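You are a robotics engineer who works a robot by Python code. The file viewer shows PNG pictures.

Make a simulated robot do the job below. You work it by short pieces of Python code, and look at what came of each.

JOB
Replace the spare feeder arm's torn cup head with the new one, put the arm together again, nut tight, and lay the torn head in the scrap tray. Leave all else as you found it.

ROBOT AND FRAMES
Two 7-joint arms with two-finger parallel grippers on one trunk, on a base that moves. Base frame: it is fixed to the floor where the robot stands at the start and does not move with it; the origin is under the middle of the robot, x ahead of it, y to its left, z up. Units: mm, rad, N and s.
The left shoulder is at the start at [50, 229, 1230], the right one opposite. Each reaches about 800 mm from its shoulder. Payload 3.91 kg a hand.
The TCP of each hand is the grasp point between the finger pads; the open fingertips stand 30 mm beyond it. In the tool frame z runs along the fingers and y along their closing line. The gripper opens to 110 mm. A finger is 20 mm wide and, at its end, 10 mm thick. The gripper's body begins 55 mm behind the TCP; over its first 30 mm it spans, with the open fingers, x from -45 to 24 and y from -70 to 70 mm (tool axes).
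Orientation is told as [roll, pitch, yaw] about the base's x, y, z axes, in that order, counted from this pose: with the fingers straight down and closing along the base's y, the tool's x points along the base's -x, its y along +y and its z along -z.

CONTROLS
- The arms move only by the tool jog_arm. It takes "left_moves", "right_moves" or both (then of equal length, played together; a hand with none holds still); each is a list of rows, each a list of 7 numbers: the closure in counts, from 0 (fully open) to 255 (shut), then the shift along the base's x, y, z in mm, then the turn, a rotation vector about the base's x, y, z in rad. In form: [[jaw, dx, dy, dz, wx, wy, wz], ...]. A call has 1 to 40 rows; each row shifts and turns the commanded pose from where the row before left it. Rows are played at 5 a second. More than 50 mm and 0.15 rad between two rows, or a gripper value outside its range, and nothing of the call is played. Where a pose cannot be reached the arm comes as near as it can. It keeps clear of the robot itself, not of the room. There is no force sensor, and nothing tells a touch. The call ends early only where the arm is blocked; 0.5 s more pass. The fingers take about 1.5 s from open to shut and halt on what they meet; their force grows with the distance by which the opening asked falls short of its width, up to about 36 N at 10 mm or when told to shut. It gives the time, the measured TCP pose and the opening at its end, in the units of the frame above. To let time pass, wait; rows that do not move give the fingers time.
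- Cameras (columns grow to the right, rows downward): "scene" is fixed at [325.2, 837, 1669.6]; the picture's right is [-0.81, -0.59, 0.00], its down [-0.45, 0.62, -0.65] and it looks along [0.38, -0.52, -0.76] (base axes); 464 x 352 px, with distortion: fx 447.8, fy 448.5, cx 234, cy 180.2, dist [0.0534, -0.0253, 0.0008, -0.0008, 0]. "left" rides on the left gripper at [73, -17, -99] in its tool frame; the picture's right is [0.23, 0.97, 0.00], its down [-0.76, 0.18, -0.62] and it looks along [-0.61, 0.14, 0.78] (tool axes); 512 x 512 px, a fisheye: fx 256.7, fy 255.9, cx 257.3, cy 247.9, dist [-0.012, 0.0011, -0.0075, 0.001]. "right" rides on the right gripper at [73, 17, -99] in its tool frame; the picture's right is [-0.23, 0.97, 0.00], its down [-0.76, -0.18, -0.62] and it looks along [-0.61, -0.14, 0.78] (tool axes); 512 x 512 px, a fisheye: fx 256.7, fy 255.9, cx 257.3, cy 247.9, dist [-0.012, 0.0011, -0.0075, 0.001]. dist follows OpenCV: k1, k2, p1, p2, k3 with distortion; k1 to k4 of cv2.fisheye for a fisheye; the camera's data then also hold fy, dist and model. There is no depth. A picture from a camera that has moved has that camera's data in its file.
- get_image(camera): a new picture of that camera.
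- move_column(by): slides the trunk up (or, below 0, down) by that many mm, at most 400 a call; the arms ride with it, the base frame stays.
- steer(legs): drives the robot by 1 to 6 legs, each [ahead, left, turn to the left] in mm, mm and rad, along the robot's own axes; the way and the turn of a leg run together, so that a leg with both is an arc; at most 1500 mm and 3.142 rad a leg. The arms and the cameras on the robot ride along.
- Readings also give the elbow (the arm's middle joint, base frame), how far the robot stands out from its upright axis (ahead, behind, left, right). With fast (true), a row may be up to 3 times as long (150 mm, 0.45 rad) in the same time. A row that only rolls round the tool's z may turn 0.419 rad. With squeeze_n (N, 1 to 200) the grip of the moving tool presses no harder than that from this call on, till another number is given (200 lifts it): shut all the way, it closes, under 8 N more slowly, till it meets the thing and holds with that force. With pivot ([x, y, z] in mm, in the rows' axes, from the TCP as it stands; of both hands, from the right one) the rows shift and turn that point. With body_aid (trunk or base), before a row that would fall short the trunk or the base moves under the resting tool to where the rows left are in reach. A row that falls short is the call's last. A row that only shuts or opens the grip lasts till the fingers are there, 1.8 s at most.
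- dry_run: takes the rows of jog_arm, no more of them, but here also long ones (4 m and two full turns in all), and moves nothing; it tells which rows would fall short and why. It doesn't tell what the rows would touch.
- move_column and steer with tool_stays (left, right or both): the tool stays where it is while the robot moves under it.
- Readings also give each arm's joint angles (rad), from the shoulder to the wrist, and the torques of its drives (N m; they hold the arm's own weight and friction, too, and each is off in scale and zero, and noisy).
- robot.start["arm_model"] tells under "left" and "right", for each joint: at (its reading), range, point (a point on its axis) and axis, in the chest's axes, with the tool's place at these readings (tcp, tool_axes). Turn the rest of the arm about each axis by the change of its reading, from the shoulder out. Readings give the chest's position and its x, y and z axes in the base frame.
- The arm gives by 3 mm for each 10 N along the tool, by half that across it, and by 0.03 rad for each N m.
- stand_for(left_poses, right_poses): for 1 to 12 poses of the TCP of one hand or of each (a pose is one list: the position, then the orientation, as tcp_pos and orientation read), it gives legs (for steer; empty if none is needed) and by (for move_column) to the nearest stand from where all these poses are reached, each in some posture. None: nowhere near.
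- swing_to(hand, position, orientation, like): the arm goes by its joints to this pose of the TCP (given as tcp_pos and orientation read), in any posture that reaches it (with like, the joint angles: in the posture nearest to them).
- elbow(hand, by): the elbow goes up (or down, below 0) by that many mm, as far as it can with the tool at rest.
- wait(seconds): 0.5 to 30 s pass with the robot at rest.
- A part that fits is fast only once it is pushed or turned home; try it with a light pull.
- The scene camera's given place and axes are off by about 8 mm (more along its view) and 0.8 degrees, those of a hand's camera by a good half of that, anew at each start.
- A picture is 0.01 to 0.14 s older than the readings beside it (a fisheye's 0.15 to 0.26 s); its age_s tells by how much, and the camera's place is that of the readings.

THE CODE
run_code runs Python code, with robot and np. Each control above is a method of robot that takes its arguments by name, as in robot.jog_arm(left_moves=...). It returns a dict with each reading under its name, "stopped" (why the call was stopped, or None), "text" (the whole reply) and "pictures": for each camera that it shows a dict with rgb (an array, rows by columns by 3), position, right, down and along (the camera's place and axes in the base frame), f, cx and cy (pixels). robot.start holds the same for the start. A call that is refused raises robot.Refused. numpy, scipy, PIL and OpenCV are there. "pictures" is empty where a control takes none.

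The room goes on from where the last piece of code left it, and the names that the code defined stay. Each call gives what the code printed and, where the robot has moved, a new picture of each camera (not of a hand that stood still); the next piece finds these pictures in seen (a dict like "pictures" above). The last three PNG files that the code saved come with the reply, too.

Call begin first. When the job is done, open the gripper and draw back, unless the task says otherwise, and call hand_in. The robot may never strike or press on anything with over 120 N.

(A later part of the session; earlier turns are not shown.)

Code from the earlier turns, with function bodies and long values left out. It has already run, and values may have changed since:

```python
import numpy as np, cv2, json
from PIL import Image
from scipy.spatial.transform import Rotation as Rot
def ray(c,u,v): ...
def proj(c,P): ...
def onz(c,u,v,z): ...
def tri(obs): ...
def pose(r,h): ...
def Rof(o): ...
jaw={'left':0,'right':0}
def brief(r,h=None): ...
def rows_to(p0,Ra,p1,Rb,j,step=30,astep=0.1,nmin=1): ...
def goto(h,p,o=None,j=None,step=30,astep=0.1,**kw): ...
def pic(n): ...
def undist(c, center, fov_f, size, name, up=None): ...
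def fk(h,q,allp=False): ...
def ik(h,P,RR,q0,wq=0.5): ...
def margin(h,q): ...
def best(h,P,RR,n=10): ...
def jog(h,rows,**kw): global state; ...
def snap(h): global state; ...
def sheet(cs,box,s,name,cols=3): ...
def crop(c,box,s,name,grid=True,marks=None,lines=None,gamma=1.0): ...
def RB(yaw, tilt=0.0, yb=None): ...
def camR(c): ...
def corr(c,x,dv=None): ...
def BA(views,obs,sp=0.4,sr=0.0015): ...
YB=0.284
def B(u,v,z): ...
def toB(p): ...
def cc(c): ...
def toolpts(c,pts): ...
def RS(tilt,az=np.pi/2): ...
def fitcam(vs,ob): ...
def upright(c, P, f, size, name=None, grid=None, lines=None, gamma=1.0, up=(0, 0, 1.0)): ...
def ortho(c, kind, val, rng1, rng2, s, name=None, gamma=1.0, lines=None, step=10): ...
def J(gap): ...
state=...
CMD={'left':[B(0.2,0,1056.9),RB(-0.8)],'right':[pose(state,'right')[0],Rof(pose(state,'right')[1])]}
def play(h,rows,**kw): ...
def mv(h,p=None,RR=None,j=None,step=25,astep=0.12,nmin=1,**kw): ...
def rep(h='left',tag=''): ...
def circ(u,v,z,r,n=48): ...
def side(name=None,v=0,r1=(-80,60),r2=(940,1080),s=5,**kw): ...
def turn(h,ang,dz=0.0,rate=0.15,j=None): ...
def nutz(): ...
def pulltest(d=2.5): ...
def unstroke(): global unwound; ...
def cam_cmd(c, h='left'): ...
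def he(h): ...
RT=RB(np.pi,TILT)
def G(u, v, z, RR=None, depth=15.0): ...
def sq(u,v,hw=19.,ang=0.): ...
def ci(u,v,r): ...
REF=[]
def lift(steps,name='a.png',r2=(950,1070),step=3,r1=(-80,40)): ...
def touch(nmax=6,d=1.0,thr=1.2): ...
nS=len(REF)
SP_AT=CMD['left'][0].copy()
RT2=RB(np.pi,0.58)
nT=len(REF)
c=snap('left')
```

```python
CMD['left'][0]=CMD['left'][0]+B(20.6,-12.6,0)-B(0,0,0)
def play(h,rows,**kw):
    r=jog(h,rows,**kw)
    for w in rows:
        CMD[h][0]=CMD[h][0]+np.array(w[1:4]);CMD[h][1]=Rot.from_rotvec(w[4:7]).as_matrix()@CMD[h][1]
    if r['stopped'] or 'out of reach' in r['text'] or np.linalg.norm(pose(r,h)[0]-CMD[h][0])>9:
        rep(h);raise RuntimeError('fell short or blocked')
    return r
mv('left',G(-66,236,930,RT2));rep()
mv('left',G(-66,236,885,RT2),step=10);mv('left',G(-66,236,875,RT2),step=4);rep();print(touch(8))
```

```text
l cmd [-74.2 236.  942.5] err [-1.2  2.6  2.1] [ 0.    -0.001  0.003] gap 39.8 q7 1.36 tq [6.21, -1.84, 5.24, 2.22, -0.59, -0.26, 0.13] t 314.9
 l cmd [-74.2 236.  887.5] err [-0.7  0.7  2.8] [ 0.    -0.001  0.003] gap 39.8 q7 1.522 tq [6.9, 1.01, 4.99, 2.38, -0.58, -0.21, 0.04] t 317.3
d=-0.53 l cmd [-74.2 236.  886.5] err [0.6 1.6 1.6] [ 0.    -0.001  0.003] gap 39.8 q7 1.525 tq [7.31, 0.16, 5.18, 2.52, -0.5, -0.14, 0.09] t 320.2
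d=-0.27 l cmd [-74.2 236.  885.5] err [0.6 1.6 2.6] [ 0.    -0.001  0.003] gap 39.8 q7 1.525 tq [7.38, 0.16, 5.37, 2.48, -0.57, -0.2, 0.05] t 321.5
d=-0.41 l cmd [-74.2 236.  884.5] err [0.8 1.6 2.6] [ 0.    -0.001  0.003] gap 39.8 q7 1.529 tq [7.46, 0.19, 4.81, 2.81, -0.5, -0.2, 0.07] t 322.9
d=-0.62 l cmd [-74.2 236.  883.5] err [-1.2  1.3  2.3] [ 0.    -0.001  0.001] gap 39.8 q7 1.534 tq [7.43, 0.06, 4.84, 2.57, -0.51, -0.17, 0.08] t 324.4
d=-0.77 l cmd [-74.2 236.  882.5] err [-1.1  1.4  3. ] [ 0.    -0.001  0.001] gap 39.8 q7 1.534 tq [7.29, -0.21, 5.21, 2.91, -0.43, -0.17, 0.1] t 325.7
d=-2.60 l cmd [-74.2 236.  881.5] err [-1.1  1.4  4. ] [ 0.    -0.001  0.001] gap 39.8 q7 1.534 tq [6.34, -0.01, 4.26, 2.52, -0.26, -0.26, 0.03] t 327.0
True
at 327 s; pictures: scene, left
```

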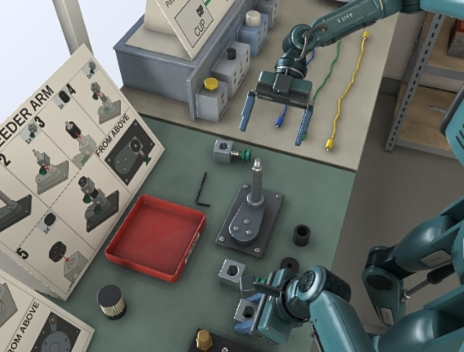

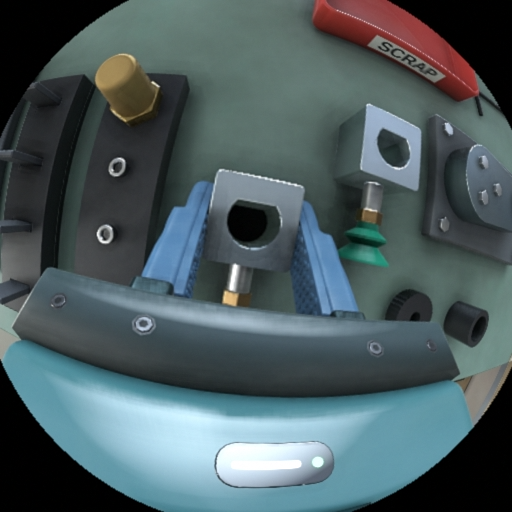

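```python
mv('left',CMD['left'][0]+[0,0,0.7]);TH_AT=CMD['left'][0].copy()
mv('left',j=J(56),nmin=4);rep();TH_PIC=snap('left')
mv('left',G(-66,236,925,RT2),step=8);mv('left',G(0,180,990,RT2));mv('left',G(10,150,1065,RT2));rep()
RIGHT_SIDE=[CMD['right'][0].copy(),CMD['right'][1].copy()];rep('right')
mv('right',B(-20,-230,1080));mv('right',B(-110,-370,1130),RS(0.5));rep('right')
RN=RB(np.pi,0.58,YB+0.115)
rows=rows_to(CMD['left'][0],CMD['left'][1],G(122,-129,1065,RN),RN,jaw['left'],30)+rows_to(G(122,-129,1065,RN),RN,G(122,-129,872,RN),RN,jaw['left'],30)
print(robot.dry_run(left_moves=rows)['text'])
```

```text
l cmd [-74.2 236.  882.2] err [-1.1  1.4  3.3] [ 0.    -0.001  0.001] gap 55.9 q7 1.534 tq [6.9, 0.2, 4.46, 2.82, -0.39, -0.13, 0.08] t 328.8
 l cmd [   1.8  150.  1077.5] err [-1.3  1.8  2.3] [ 0.    -0.001  0.001] gap 55.9 q7 1.319 tq [9.66, -2.45, 6.08, -0.06, -0.57, -0.39, 0.11] t 333.8
 r cmd [   5.1 -119.5 1003.5] err [-0.2 -0.   0.2] [ 0.001 -0.001  0.001] gap 110.0 q7 1.977 tq [11.46, 0.77, 7.43, 1.18, 0.47, -0.31, -0.1] t 333.8
 r cmd [-110. -370. 1130.] err [ 1.4 -0.6  4. ] [ 0.     0.004 -0.003] gap 110.0 q7 2.154 tq [5.23, 0.68, 6.47, -0.89, 0.28, -0.16, -0.07] t 337.3
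every row is in reach
at 337 s; pictures: scene, right, left
```

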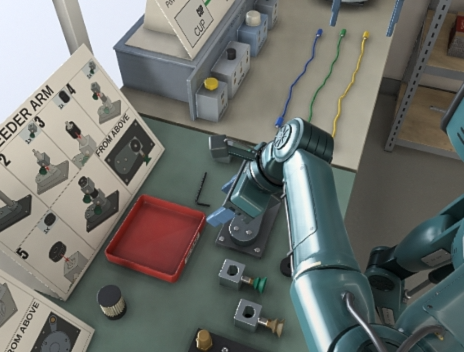

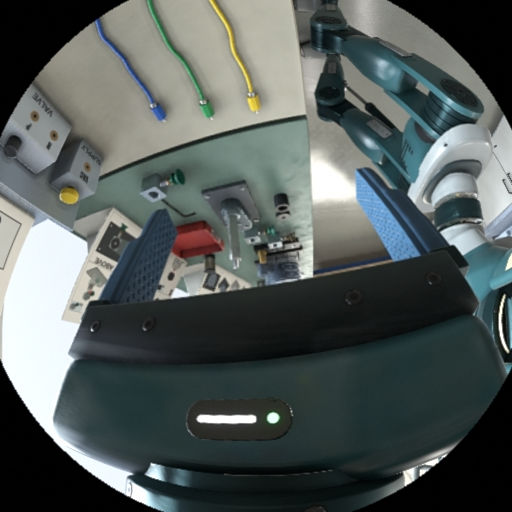

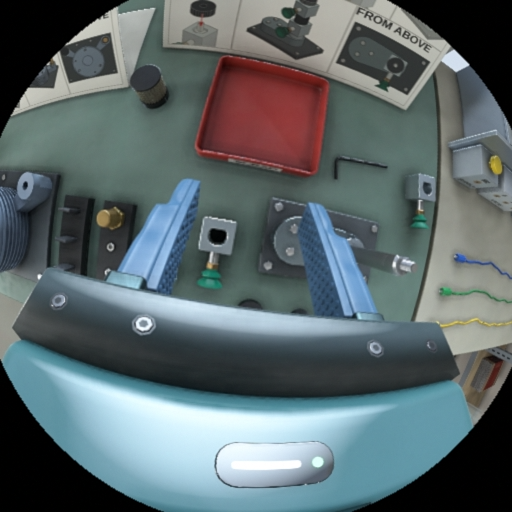

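```python
def armpts(h='left'):
    P,RR,pts=fk(h,state[h+'_joint angles'],True);ax=np.array(state['chest axes']);c0=np.array(state['chest position'])
    return [c0+ax.T@p for p in pts+[P]]
def clear():
    pts=armpts();T=B(0,0,1019);out=[]
    for a,b in zip(pts[3:-1],pts[4:]):
        t=np.clip((T-a)@(b-a)/((b-a)@(b-a)),0,1);out.append(round(float(np.linalg.norm(a+t*(b-a)-T))))
    print('dist of stud top to arm segments',out,[toB(p).round().tolist() for p in pts[3:]])
mv('left',G(122,-129,1065,RN),RN,j=J(60),step=30);rep();clear()
mv('left',G(122,-129,950,RN),step=20);rep();clear()
c=snap('left');ortho(cam_cmd(c),'z',886.5,(90,170),(60,160),9,'a.png',lines=[sq(122,-129,20,0.115),ci(122,-129,11.5)],step=5);
```

```text
l cmd [ 113.8 -129.9 1077.5] err [1.4 0.4 1.5] [0.005 0.005 0.003] gap 59.5 q7 1.477 tq [14.22, -0.01, 5.93, -0.06, -0.63, -0.3, 0.12] t 340.0
dist of stud top to arm segments [249, 233, 225, 182] [[-93.0, 139.0, 1264.0], [-47.0, 53.0, 1257.0], [11.0, -142.0, 1238.0], [40.0, -138.0, 1192.0], [113.0, -129.0, 1079.0]]
 l cmd [ 113.8 -129.9  962.5] err [0.2 0.1 1.4] [0.003 0.003 0.001] gap 59.5 q7 1.559 tq [14.39, -2.11, 5.53, -0.12, -0.5, -0.17, 0.1] t 341.8
dist of stud top to arm segments [169, 139, 156, 152] [[-95.0, 129.0, 1199.0], [-49.0, 46.0, 1174.0], [9.0, -143.0, 1122.0], [39.0, -139.0, 1076.0], [113.0, -131.0, 963.0]]
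at 342 s; pictures: scene, left, a.png
```

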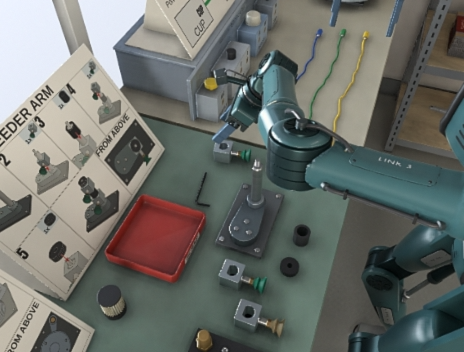

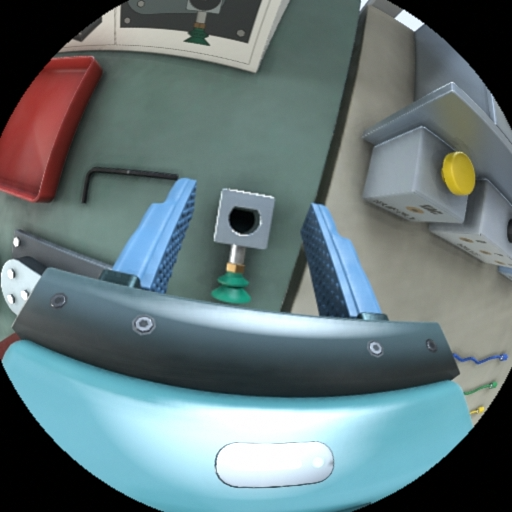

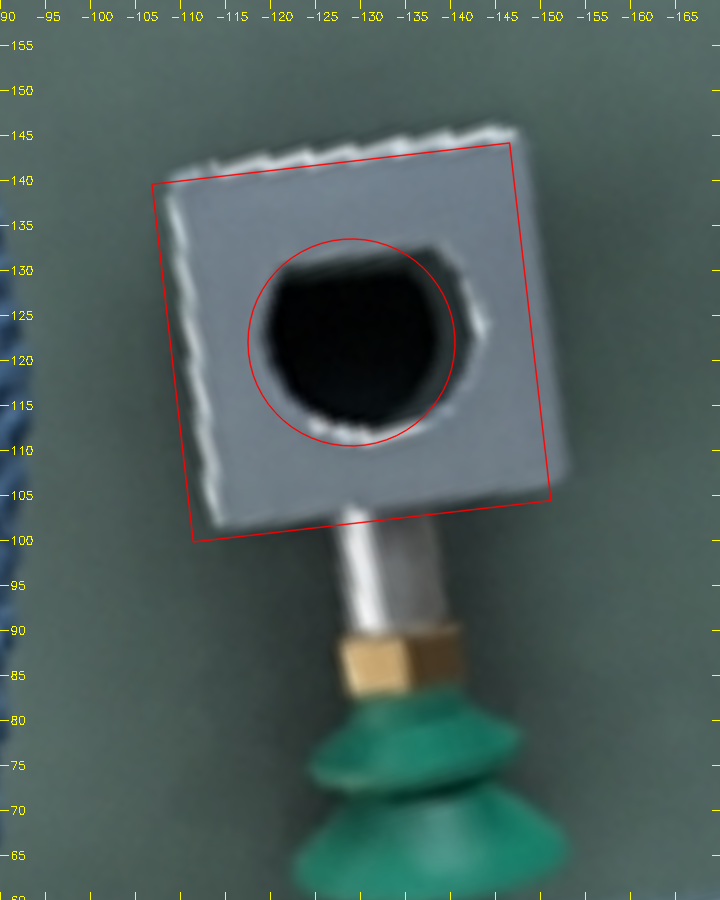

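```python
state=robot.elbow(hand='left',by=50);rep();clear()
RN=RB(np.pi,0.58,YB+0.13)
mv('left',G(123.5,-130.8,900,RN),RN,step=12);rep();clear()
cr=snap('right');upright(cc(cr),B(0,-20,1020),700,(900,700),'b.png')
c=snap('left');ortho(cam_cmd(c),'z',886.5,(90,170),(60,160),9,'a.png',lines=[sq(123.5,-130.8,20,0.13),ci(123.5,-130.8,11.5)],step=5);
```

```text
l cmd [ 113.8 -129.9  962.5] err [0.1 0.2 1.6] [0.003 0.003 0.001] gap 59.5 q7 1.655 tq [13.68, -0.09, 5.56, -1.62, -0.42, -0.01, 0.03] t 343.4
dist of stud top to arm segments [201, 158, 156, 152] [[-97.0, 109.0, 1248.0], [-50.0, 31.0, 1212.0], [10.0, -143.0, 1123.0], [39.0, -139.0, 1077.0], [113.0, -130.0, 964.0]]
 l cmd [ 115.3 -131.9  912.5] err [-0.6 -0.7  0.6] [0.003 0.004 0.004] gap 59.5 q7 1.684 tq [14.27, -0.99, 4.9, -1.42, -0.35, -0.1, -0.03] t 344.9
dist of stud top to arm segments [162, 122, 148, 148] [[-100.0, 96.0, 1213.0], [-52.0, 21.0, 1171.0], [11.0, -146.0, 1073.0], [40.0, -142.0, 1027.0], [113.0, -132.0, 914.0]]
at 346 s; pictures: scene, left, b.png, a.png
```

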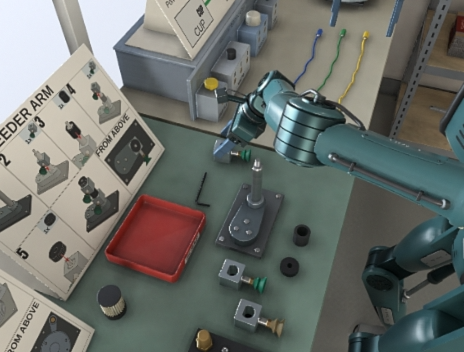

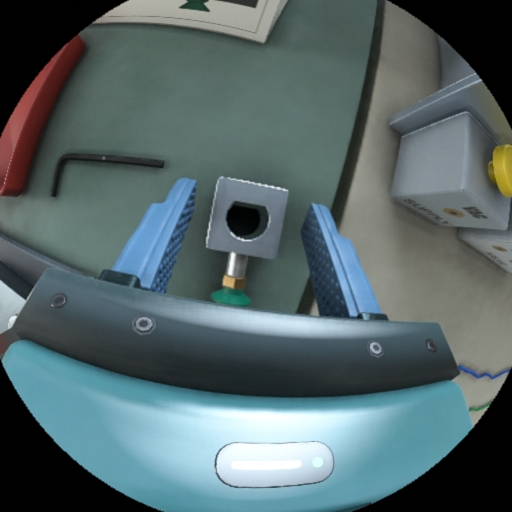

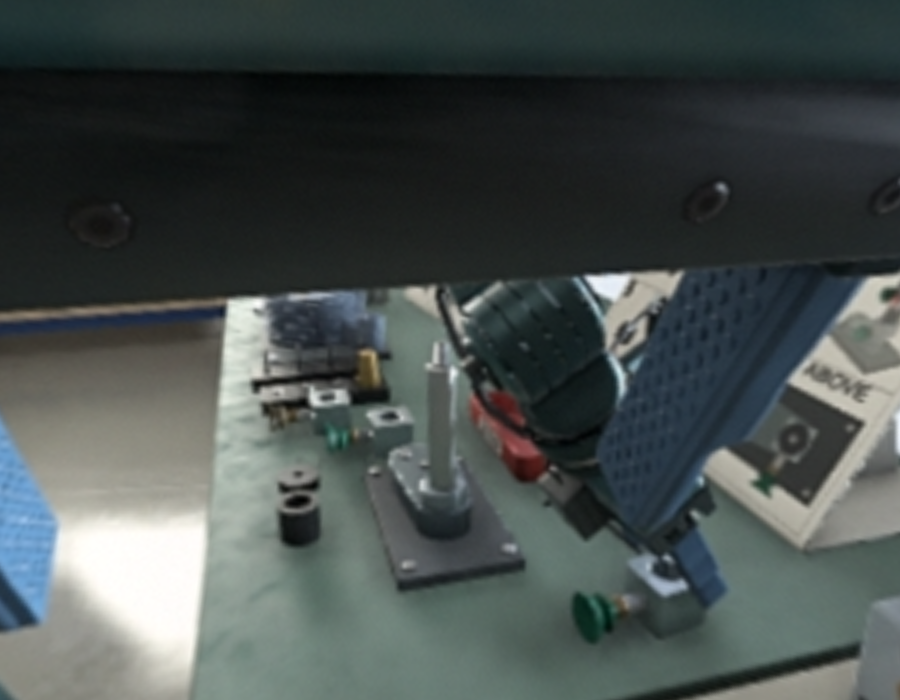

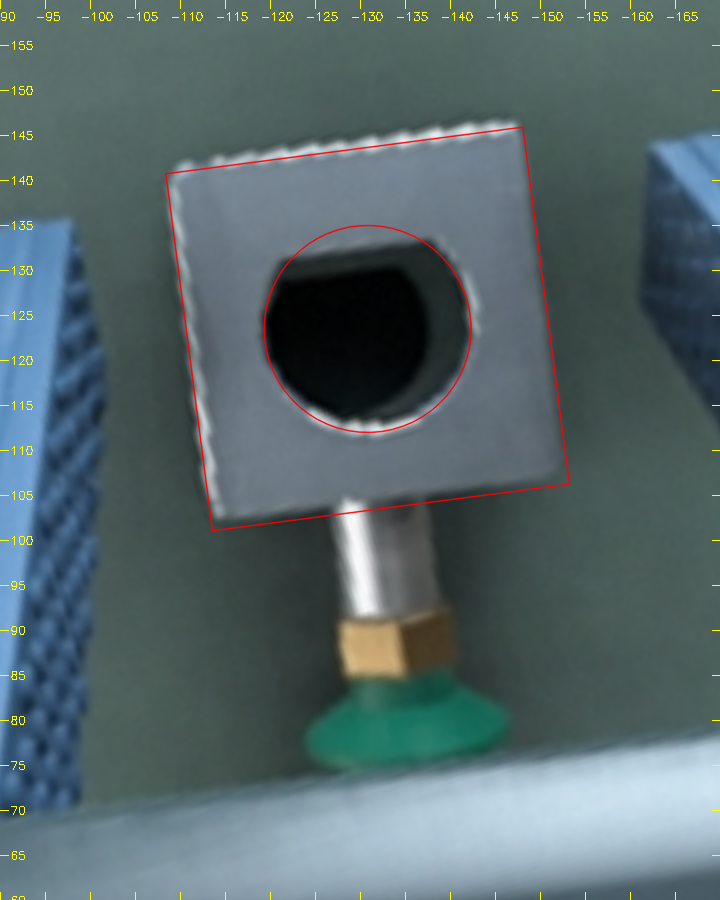

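```python
mv('left',G(124.3,-130.8,871.5,RN),step=6);rep();clear()
c=snap('left')
def cmp(c1,c2,box=(195,160,315,290),s=5,name='a.png',gamma=0.7):
    a=crop(c1,box,s,None,gamma=gamma);b=crop(c2,box,s,None,gamma=gamma)
    ga=cv2.cvtColor(a,cv2.COLOR_RGB2GRAY);gb=cv2.cvtColor(b,cv2.COLOR_RGB2GRAY)
    Image.fromarray(np.hstack([a,b,np.dstack([ga,gb,gb])])).save(name)
cmp(TH_PIC,c,s=4)
```

```text
l cmd [ 116.1 -131.9  884. ] err [-1.3  0.1  2.9] [0.003 0.004 0.004] gap 59.5 q7 1.672 tq [14.65, -2.12, 4.31, -1.11, -0.51, -0.2, 0.11] t 347.1
dist of stud top to arm segments [137, 101, 147, 150] [[-102.0, 94.0, 1186.0], [-53.0, 20.0, 1144.0], [12.0, -147.0, 1046.0], [42.0, -142.0, 1000.0], [114.0, -132.0, 887.0]]
at 348 s; pictures: scene, left, a.png
```

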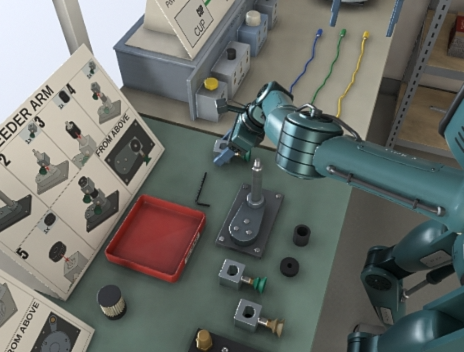

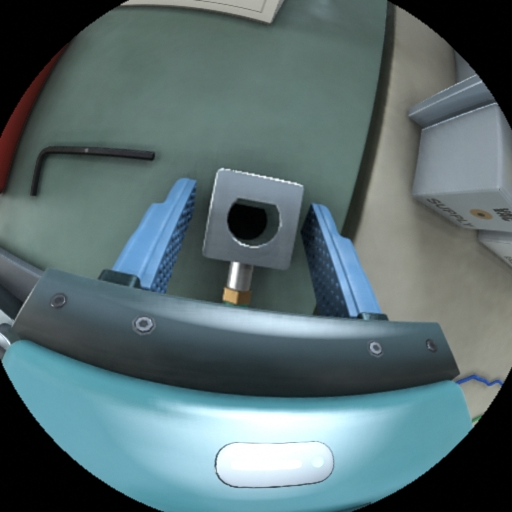

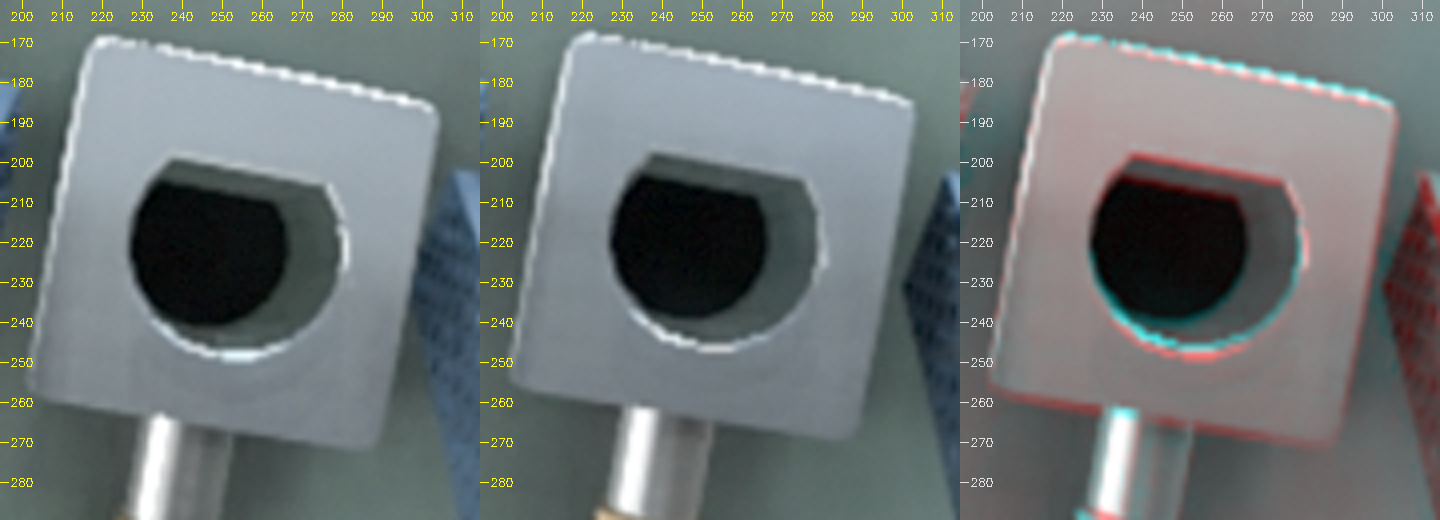

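```python
mv('left',G(125.0,-130.7,870.8,RN));mv('left',j=255);rep()
mv('left',G(125.0,-130.7,900,RN),step=8);mv('left',G(125.0,-130.7,1065,RN),step=25);rep()
mv('left',G(-1.5,0.3,1065,RT2),RT2,step=25);rep()
mv('right',B(-20,-230,1080),RIGHT_SIDE[1]);mv('right',RIGHT_SIDE[0]);rep('right')
c=snap('left');cmp(REF[-1][1],c,s=4);print(REF[-1][0])
```

```text
l cmd [ 116.8 -131.8  883.3] err [ 0.4 -0.5  2.1] [0.004 0.005 0.001] gap 39.8 q7 1.665 tq [14.38, -1.79, 4.53, -0.75, -0.38, -0.14, 0.11] t 348.9
 l cmd [ 116.8 -131.8 1077.5] err [-1.3 -0.7  4. ] [0.004 0.005 0.001] gap 39.8 q7 1.522 tq [14.58, 0.71, 5.89, -2.4, -0.68, -0.25, 0.12] t 352.0
 l cmd [  -9.7    0.3 1077.5] err [2.5 0.3 1.7] [ 0.002  0.004 -0.   ] gap 39.8 q7 1.758 tq [11.93, -1.2, 6.24, -1.15, -0.53, 0.12, -0.03] t 354.1
 r cmd [   5.1 -119.5 1003.5] err [ 2.  -1.  -0.8] [0.004 0.009 0.003] gap 110.0 q7 1.998 tq [11.74, 1.52, 7.56, 1.81, 0.43, -0.29, -0.07] t 357.7
[  -9.72035905    0.3        1060.54693975]
at 358 s; pictures: scene, right, left, a.png
```

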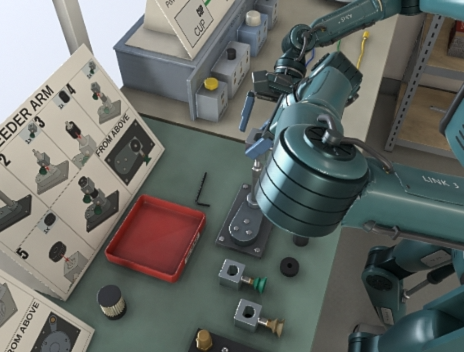

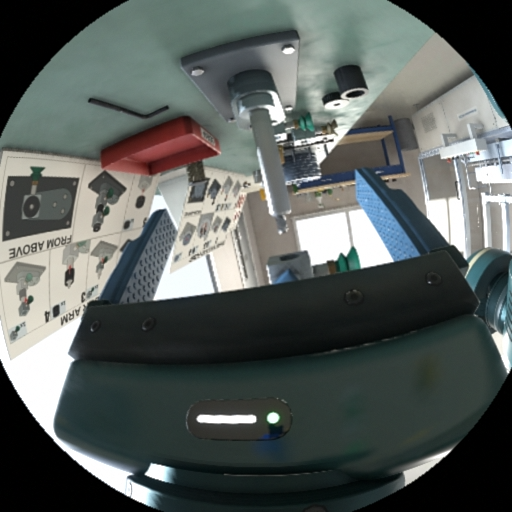

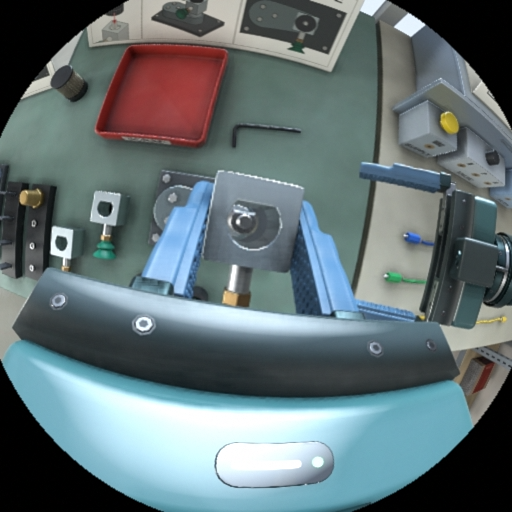

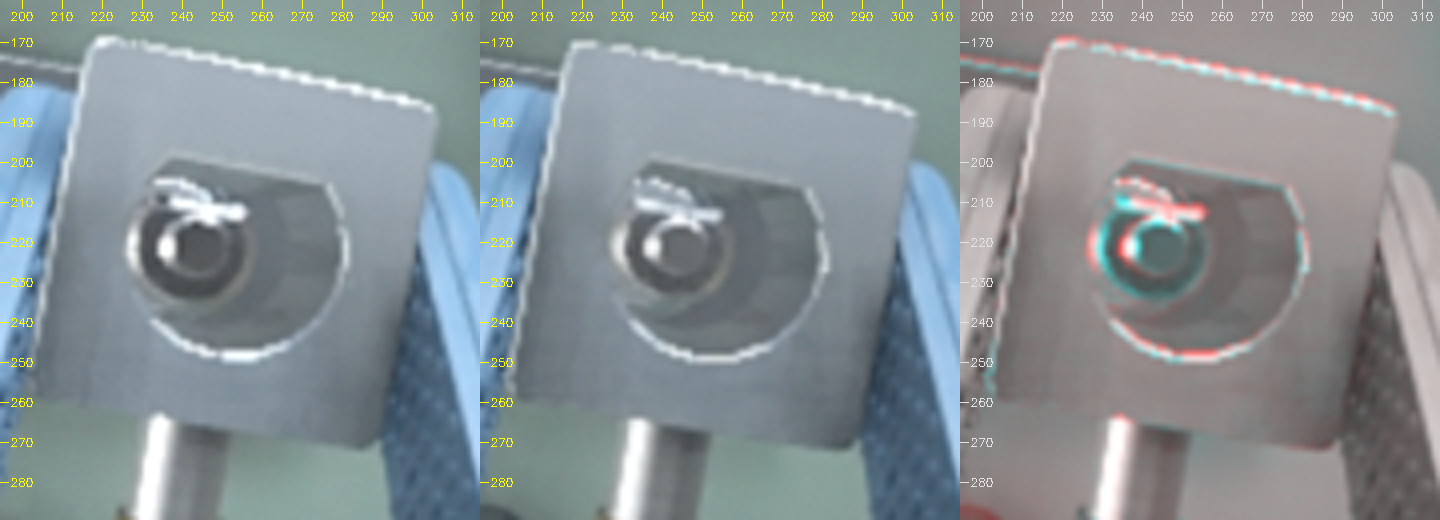

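```python
def toz(z,step=4): mv('left',np.r_[CMD['left'][0][:2],z],step=step)
def shift(du=0,dv=0,dz=0): mv('left',CMD['left'][0]+B(du,dv,dz)-B(0,0,0))
toz(1060.5);toz(1042.5);rep()
c=snap('left');cmp(REF[nT+6][1],c,box=(215,185,295,265),s=6,gamma=0.8)
cr=snap('right')
Image.fromarray(np.hstack([ortho(cc(x),'v',0,(-40,40),(980,1060),7,gamma=0.8) for x in (REF[nT+6][3],cr)])).save('b.png')
cmp(REF[nT+6][1],c,box=(60,20,400,260),s=1.5,name='c.png',gamma=0.8)
```

```text
l cmd [  -9.7    0.3 1042.5] err [ 0.9 -1.4  2.4] [ 0.002  0.004 -0.   ] gap 39.8 q7 1.817 tq [12.6, -0.84, 6.02, -0.97, -0.54, 0.12, 0.01] t 361.0
at 362 s; pictures: scene, left, a.png, b.png, c.png
```

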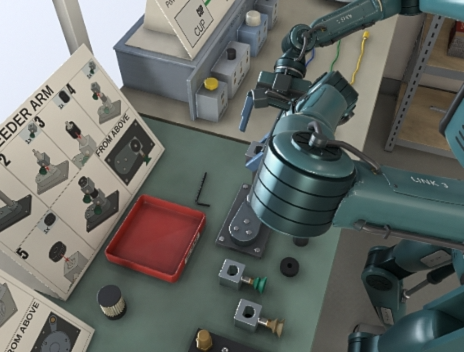

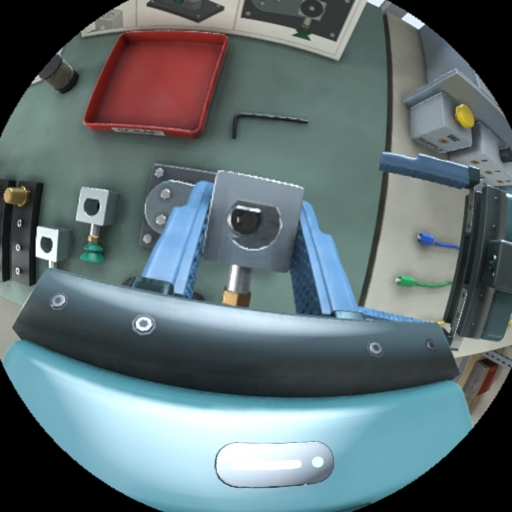

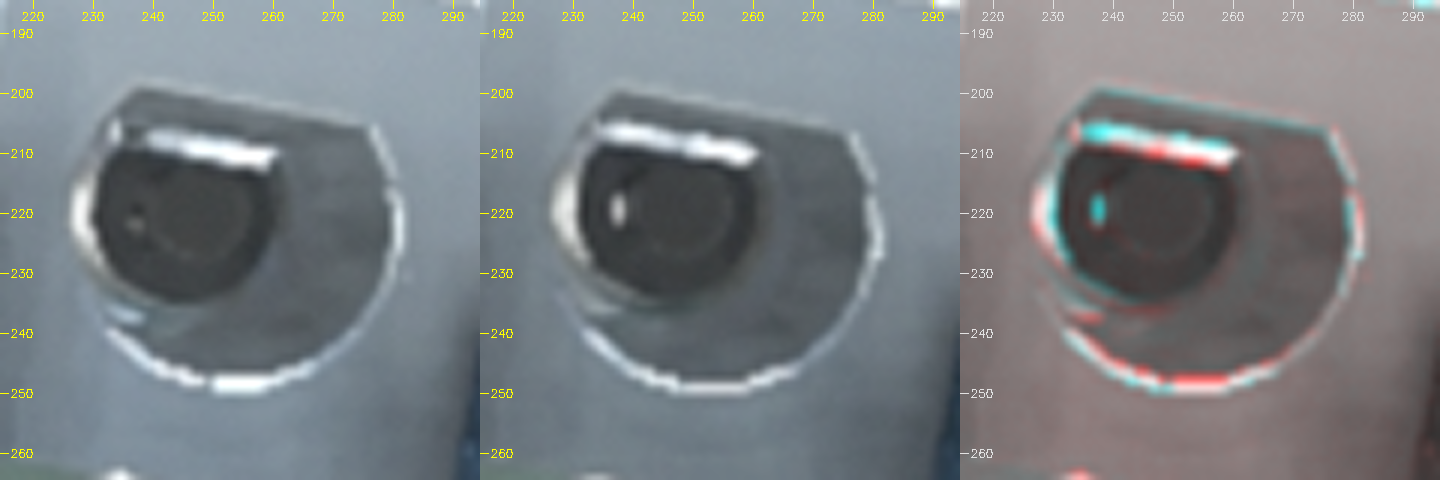

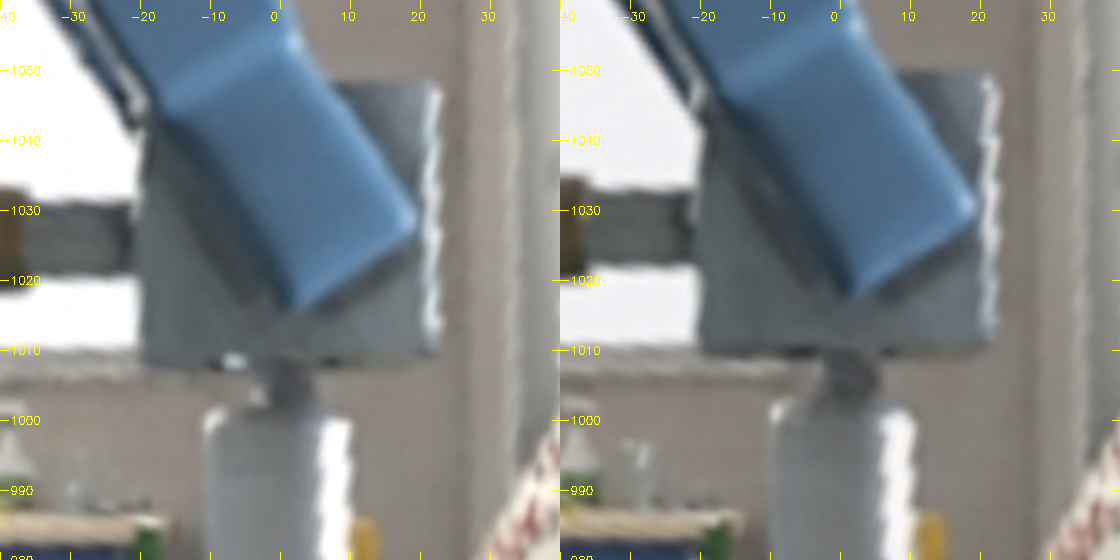

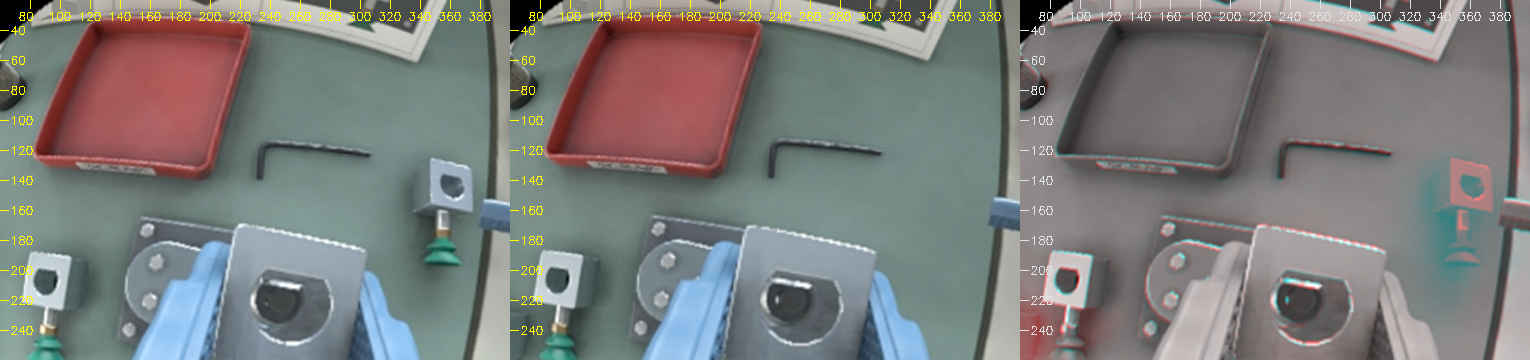

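```python
def sig():
    t=np.array(state['left_joint torques']);return t[0]+t[2]
def msig(n=3):
    global state
    s=[sig()]
    for i in range(n-1):
        state=robot.wait(seconds=0.5);s.append(sig())
    return np.mean(s)
def down(steps,thr=2.5,base=None):
    b=msig() if base is None else base
    for d in steps:
        toz(CMD['left'][0][2]-d,step=2.5);s=msig(2);rep(tag='d=%.2f'%(s-b))
        if s-b<-thr: print('resistance');return False
    return True
shift(0.7,-0.3,-3);rep()
ok=down([2,2,2,2,3,3])
c=snap('left');cmp(REF[nT+3][1],c,s=4,gamma=0.8)
side(r1=(-80,40),r2=(960,1060),s=6,gamma=0.8,name='b.png');
```

```text
l cmd [  -9.     0.  1039.5] err [0.8 0.4 2.9] [ 0.002  0.004 -0.   ] gap 39.8 q7 1.817 tq [11.75, -0.84, 5.96, -0.38, -0.65, 0.05, 0.09] t 362.5
d=0.17 l cmd [  -9.     0.  1037.5] err [0.2 0.2 3.4] [ 0.002  0.004 -0.   ] gap 39.8 q7 1.82 tq [11.99, -0.4, 6.2, -0.52, -0.52, 0.03, 0.05] t 364.6
d=0.23 l cmd [  -9.     0.  1035.5] err [ 0.2 -0.3  3.8] [ 0.002  0.004 -0.   ] gap 39.8 q7 1.822 tq [12.23, -1.1, 6.24, -0.43, -0.58, 0.07, 0.03] t 365.6
d=0.15 l cmd [  -9.     0.  1033.5] err [-0.4  0.1  2.4] [0.003 0.007 0.   ] gap 39.8 q7 1.829 tq [12.19, -0.72, 6.15, -0.45, -0.48, 0.09, 0.04] t 366.7
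d=0.02 l cmd [  -9.     0.  1031.5] err [ 0.1 -0.   4.2] [0.003 0.007 0.   ] gap 39.8 q7 1.831 tq [12.19, -1.18, 6.13, -0.02, -0.55, 0.01, 0.03] t 367.8
d=-0.67 l cmd [  -9.     0.  1028.5] err [0.2 0.7 3.4] [0.004 0.004 0.   ] gap 39.8 q7 1.84 tq [11.44, -1.56, 6.1, 0.36, -0.08, -0.29, 0.11] t 368.9
d=-0.58 l cmd [  -9.     0.  1025.5] err [ 0.2 -1.   3.1] [0.004 0.005 0.001] gap 39.8 q7 1.843 tq [11.22, -1.9, 6.26, 0.49, -0.12, -0.31, 0.05] t 370.2
at 371 s; pictures: scene, left, a.png, b.png
```

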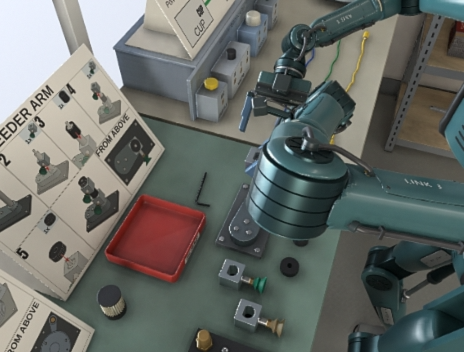

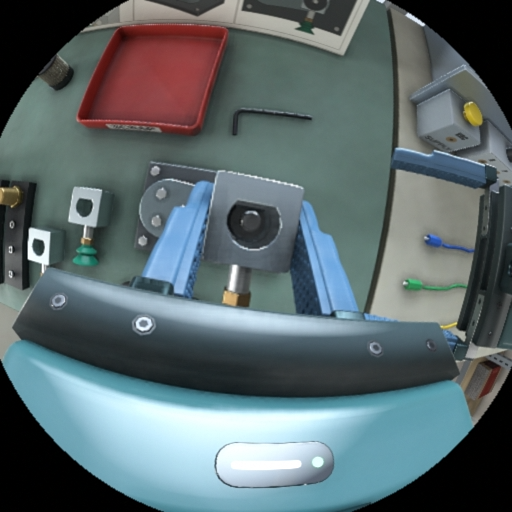

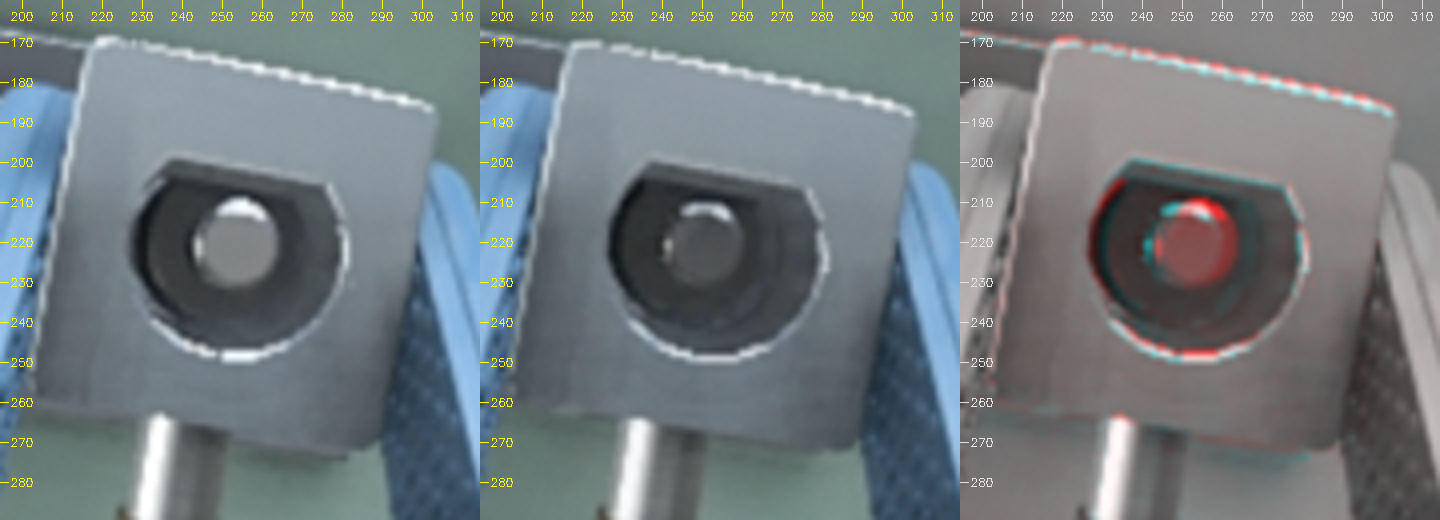

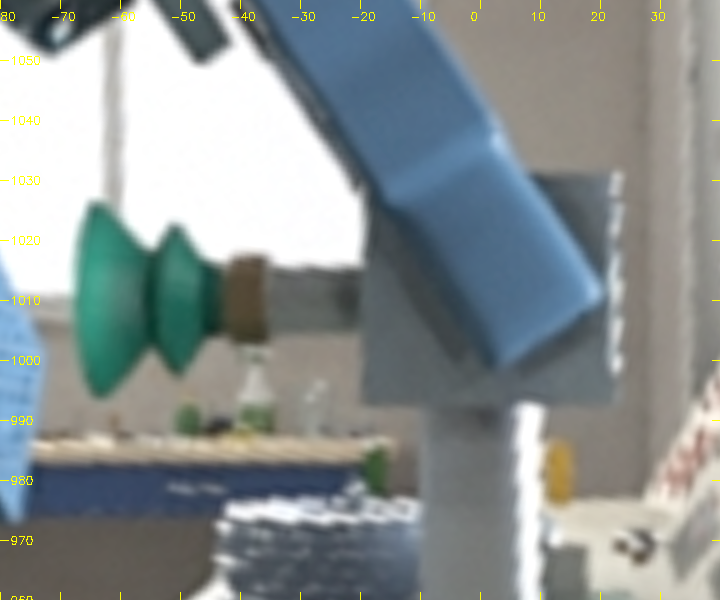

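```python
ok=down([8,10,12,14,14,14,10,4],thr=2.8)
if ok: print(touch(9,thr=1.8))
c=snap('left')
side(r1=(-90,50),r2=(870,1030),s=5,gamma=0.7,name='b.png',v=-20);
```

```text
d=0.56 l cmd [  -9.     0.  1017.5] err [ 0.1 -1.   2.4] [0.004 0.005 0.001] gap 39.8 q7 1.862 tq [11.53, -1.76, 6.29, 0.69, -0.1, -0.37, 0.08] t 374.0
d=1.70 l cmd [  -9.     0.  1007.5] err [ 0.8 -0.6  2.6] [ 0.002  0.006 -0.   ] gap 39.8 q7 1.869 tq [12.85, -0.12, 6.39, -0.44, -0.51, 0.05, 0.04] t 375.5
d=1.21 l cmd [ -9.    0.  995.5] err [ 0.7 -0.1  3.1] [ 0.002  0.006 -0.   ] gap 39.8 q7 1.885 tq [12.72, -0.59, 6.3, 0.11, -0.53, 0.11, 0.1] t 377.4
d=0.55 l cmd [ -9.    0.  981.5] err [ 0.9 -1.1  2.7] [ 0.003  0.001 -0.001] gap 39.8 q7 1.904 tq [11.54, -1.59, 6.13, 1.19, -0.15, -0.26, 0.05] t 379.3
d=0.07 l cmd [ -9.    0.  967.5] err [-0.5  0.2  2.2] [0.003 0.002 0.004] gap 39.8 q7 1.927 tq [11.39, -1.95, 5.95, 1.15, -0.13, -0.33, 0.03] t 381.3
d=-0.90 l cmd [ -9.    0.  953.5] err [1.1 0.8 3.9] [ 0.002  0.003 -0.   ] gap 39.8 q7 1.937 tq [11.34, -1.85, 5.06, 1.59, 0.11, -0.08, 0.07] t 383.3
d=-0.68 l cmd [ -9.    0.  943.5] err [0.6 0.3 4.2] [0.003 0.003 0.001] gap 39.8 q7 1.946 tq [11.11, -1.71, 5.27, 1.75, -0.07, -0.1, 0.11] t 384.9
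d=-0.07 l cmd [ -9.    0.  939.5] err [ 1.2 -0.8  3.9] [0.003 0.004 0.003] gap 39.8 q7 1.958 tq [11.76, -1.71, 5.85, 1.41, -0.12, -0.27, 0.06] t 386.2
d=-0.87 l cmd [ -9.    0.  938.5] err [ 0.5 -1.1  3.7] [0.003 0.002 0.001] gap 39.8 q7 1.96 tq [11.2, -1.79, 5.92, 1.66, -0.13, -0.24, 0.04] t 389.0
d=-0.16 l cmd [ -9.    0.  937.5] err [0.  0.4 2.8] [0.003 0.004 0.002] gap 39.8 q7 1.96 tq [11.52, -1.73, 5.51, 1.49, -0.14, -0.26, 0.06] t 390.5
d=-0.35 l cmd [ -9.    0.  936.5] err [ 0.5 -0.6  3.3] [0.003 0.003 0.   ] gap 39.8 q7 1.962 tq [11.28, -2.11, 5.42, 2.04, -0.11, -0.24, 0.07] t 391.9
d=-0.62 l cmd [ -9.    0.  935.5] err [ 0.3 -0.8  3.7] [0.003 0.003 0.   ] gap 39.8 q7 1.962 tq [11.62, -2.12, 5.5, 1.69, -0.12, -0.29, 0.08] t 393.2
d=-0.23 l cmd [ -9.    0.  934.5] err [ 0.9 -0.4  3.9] [0.003 0.002 0.001] gap 39.8 q7 1.962 tq [11.22, -2.06, 5.87, 1.93, -0.14, -0.32, 0.07] t 394.6
d=-0.12 l cmd [ -9.    0.  933.5] err [ 0.6 -1.2  3.3] [0.003 0.004 0.002] gap 39.8 q7 1.963 tq [11.42, -1.72, 5.82, 2.04, -0.07, -0.24, 0.12] t 396.2
d=-0.60 l cmd [ -9.    0.  932.5] err [-0.  -0.9  3.4] [0.003 0.006 0.001] gap 39.8 q7 1.963 tq [11.09, -2.02, 5.59, 1.83, 0.01, -0.29, 0.13] t 397.6
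d=-1.33 l cmd [ -9.    0.  931.5] err [-0.  -0.9  4.2] [0.002 0.005 0.001] gap 39.8 q7 1.962 tq [11.6, -1.03, 5.16, 1.03, -0.22, -0.12, 0.06] t 398.9
d=-2.40 l cmd [ -9.    0.  930.5] err [-0.  -0.9  5.2] [ 0.     0.005 -0.   ] gap 39.8 q7 1.962 tq [10.59, -1.15, 4.82, 0.94, -0.19, -0.18, 0.09] t 400.2
True
at 401 s; pictures: scene, left, b.png
```

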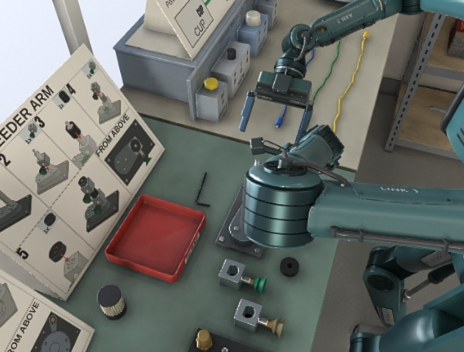

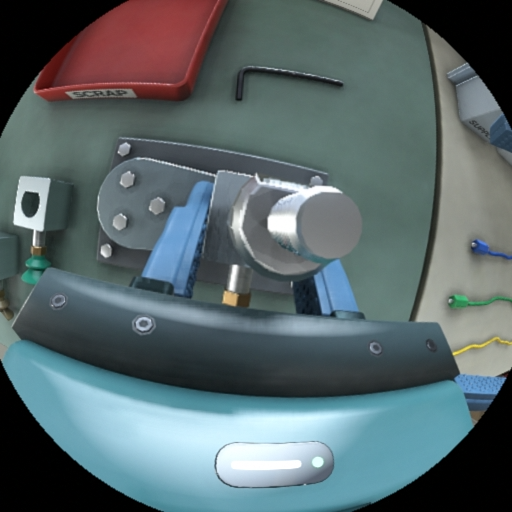

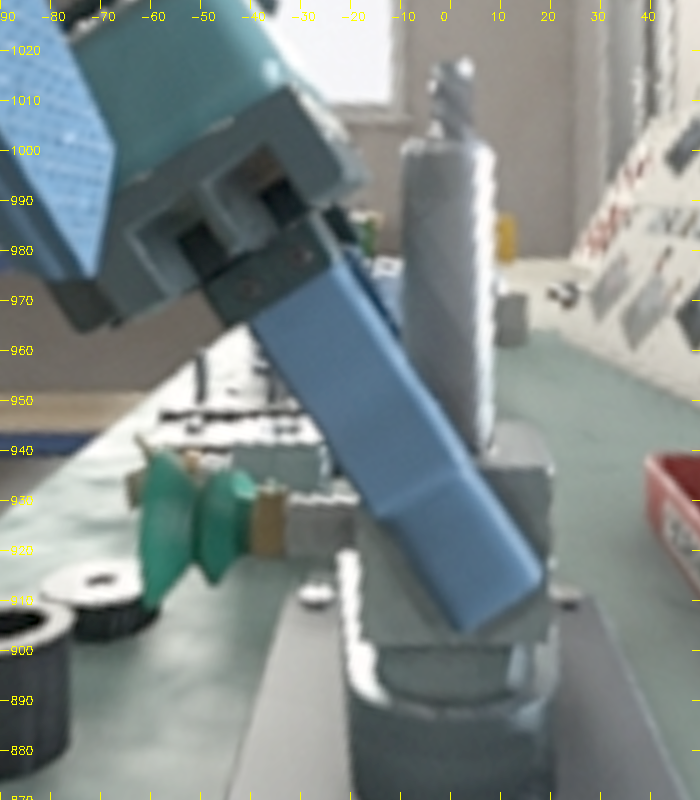

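```python
shift(dz=1.2);mv('left',j=J(58),nmin=4);rep()
toz(1068,step=12);rep()
CMD['left'][0][2]+=2.2
CMD['left'][1]=Rot.from_rotvec(Rot.from_rotvec([0,0,YB]).apply([0.002,0.003,0])).as_matrix()@CMD['left'][1]
side(r1=(-90,50),r2=(870,1030),s=5,gamma=0.7,name='b.png',v=-20)
mv('left',G(-115,35,1055),RT,j=J(52));mv('left',G(-115,35,915),step=25);rep()
mv('left',SP_AT+[0,0,10],step=8);rep()
c=snap('left');ortho(cam_cmd(c),'z',882,(-70,0),(-150,-80),10,'a.png',lines=[ci(-115,35,16.5),ci(-115,35,11.5)],step=5,gamma=0.6);
```

```text
l cmd [ -9.    0.  931.7] err [-1.6 -0.5  3.3] [0.003 0.004 0.001] gap 58.0 q7 1.965 tq [11.99, -1.11, 5.68, 0.74, -0.46, 0.07, 0.04] t 403.0
 l cmd [  -9.    0. 1068.] err [-2.2 -0.5  3.2] [0.003 0.004 0.001] gap 58.0 q7 1.784 tq [11.83, -0.39, 5.86, -0.87, -0.38, 0.06, 0.02] t 405.9
 l cmd [-122.5   35.   928. ] err [ 0.9 -1.1  0.1] [ 0.001 -0.005  0.   ] gap 51.9 q7 2.246 tq [10.27, -1.32, 4.15, 1.42, -0.45, 0.15, 0.1] t 409.4
 l cmd [-122.5   35.   894.5] err [-0.2  0.1  1.9] [ 0.003 -0.005 -0.002] gap 51.9 q7 2.26 tq [10.03, -1.84, 4.52, 2.42, -0.26, 0.31, 0.08] t 410.7
at 411 s; pictures: scene, left, b.png, a.png
```

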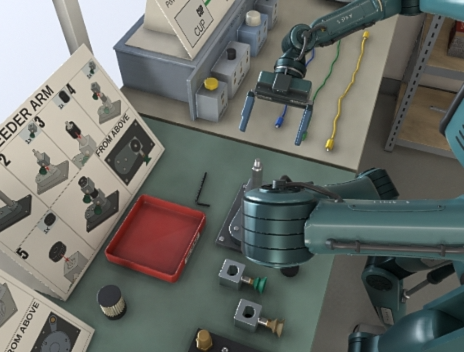

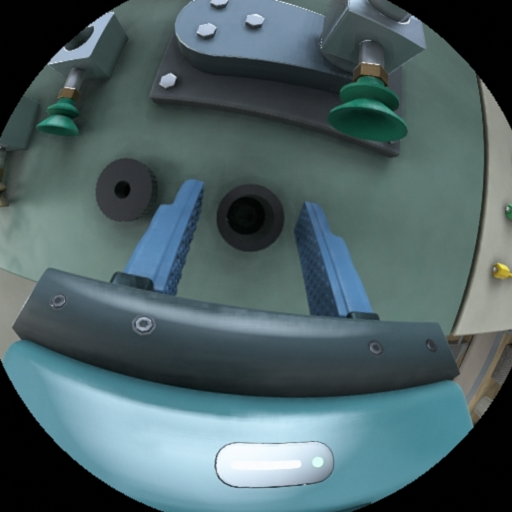

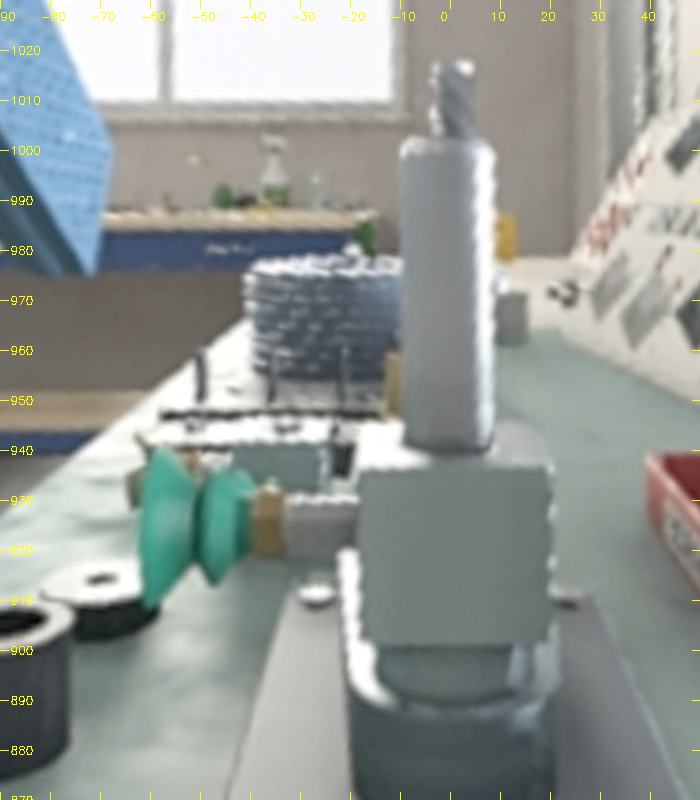

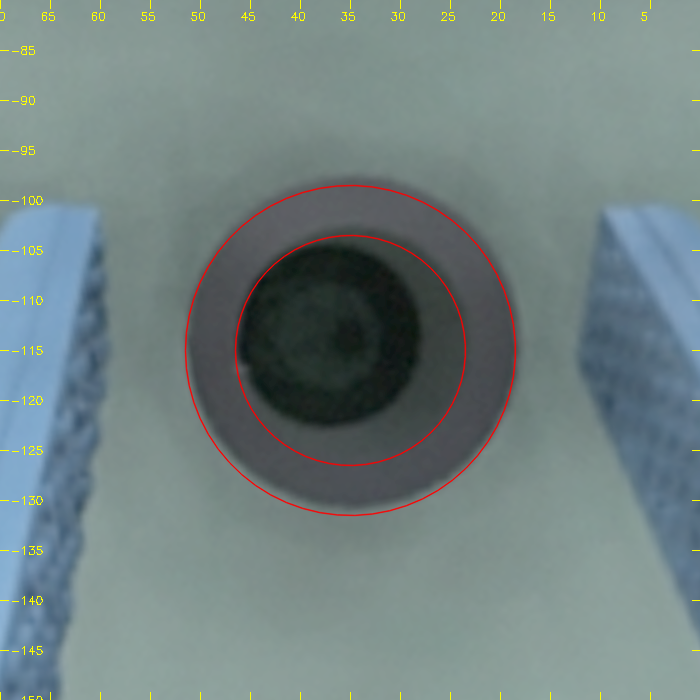

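```python
mv('left',SP_AT,step=5);mv('left',j=255);rep()
toz(925,step=8);toz(1075,step=30);mv('left',G(-1.5,0.5,1062),step=25);rep()
print([ (i,r_[0].round(1)) for i,r_ in enumerate(REF) if nS<=i<nT])
toz(1060,step=6);toz(1042);rep()
c=snap('left');cmp(REF[nS+5][1],c,box=(210,180,295,265),s=6,gamma=0.6)
cr=snap('right')
Image.fromarray(np.hstack([ortho(cc(x),'v',0,(-40,40),(980,1060),7,gamma=0.8) for x in (REF[nS+5][3],cr)])).save('b.png')
```

```text
l cmd [-122.5   35.   884.5] err [ 1.  -0.1  2.5] [ 0.003 -0.005  0.   ] gap 32.6 q7 2.264 tq [9.77, -0.8, 4.3, 2.42, -0.28, 0.21, 0.04] t 412.7
 l cmd [  -9.     0.5 1075. ] err [-2.8 -3.1  1.9] [ 0.002 -0.001 -0.003] gap 32.6 q7 1.728 tq [12.1, -0.02, 6.1, -0.88, -0.55, -0.11, 0.1] t 417.1
[(4, array([ -9. ,   0.5, 976. ])), (5, array([ -9. ,   0.5, 996. ])), (6, array([  -9. ,    0.5, 1016. ])), (7, array([  -9. ,    0.5, 1034. ])), (8, array([  -9. ,    0.5, 1038. ])), (9, array([  -9. ,    0.5, 1042. ])), (10, array([  -9. ,    0.5, 1050. ])), (11, array([  -9. ,    0.5, 1060. ]))]
 l cmd [  -9.     0.5 1042. ] err [-0.2 -0.5  1.5] [ 0.002 -0.003 -0.   ] gap 32.6 q7 1.772 tq [11.59, -1.14, 5.41, -0.43, -0.48, -0.11, 0.13] t 419.5
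at 420 s; pictures: scene, left, a.png, b.png
```

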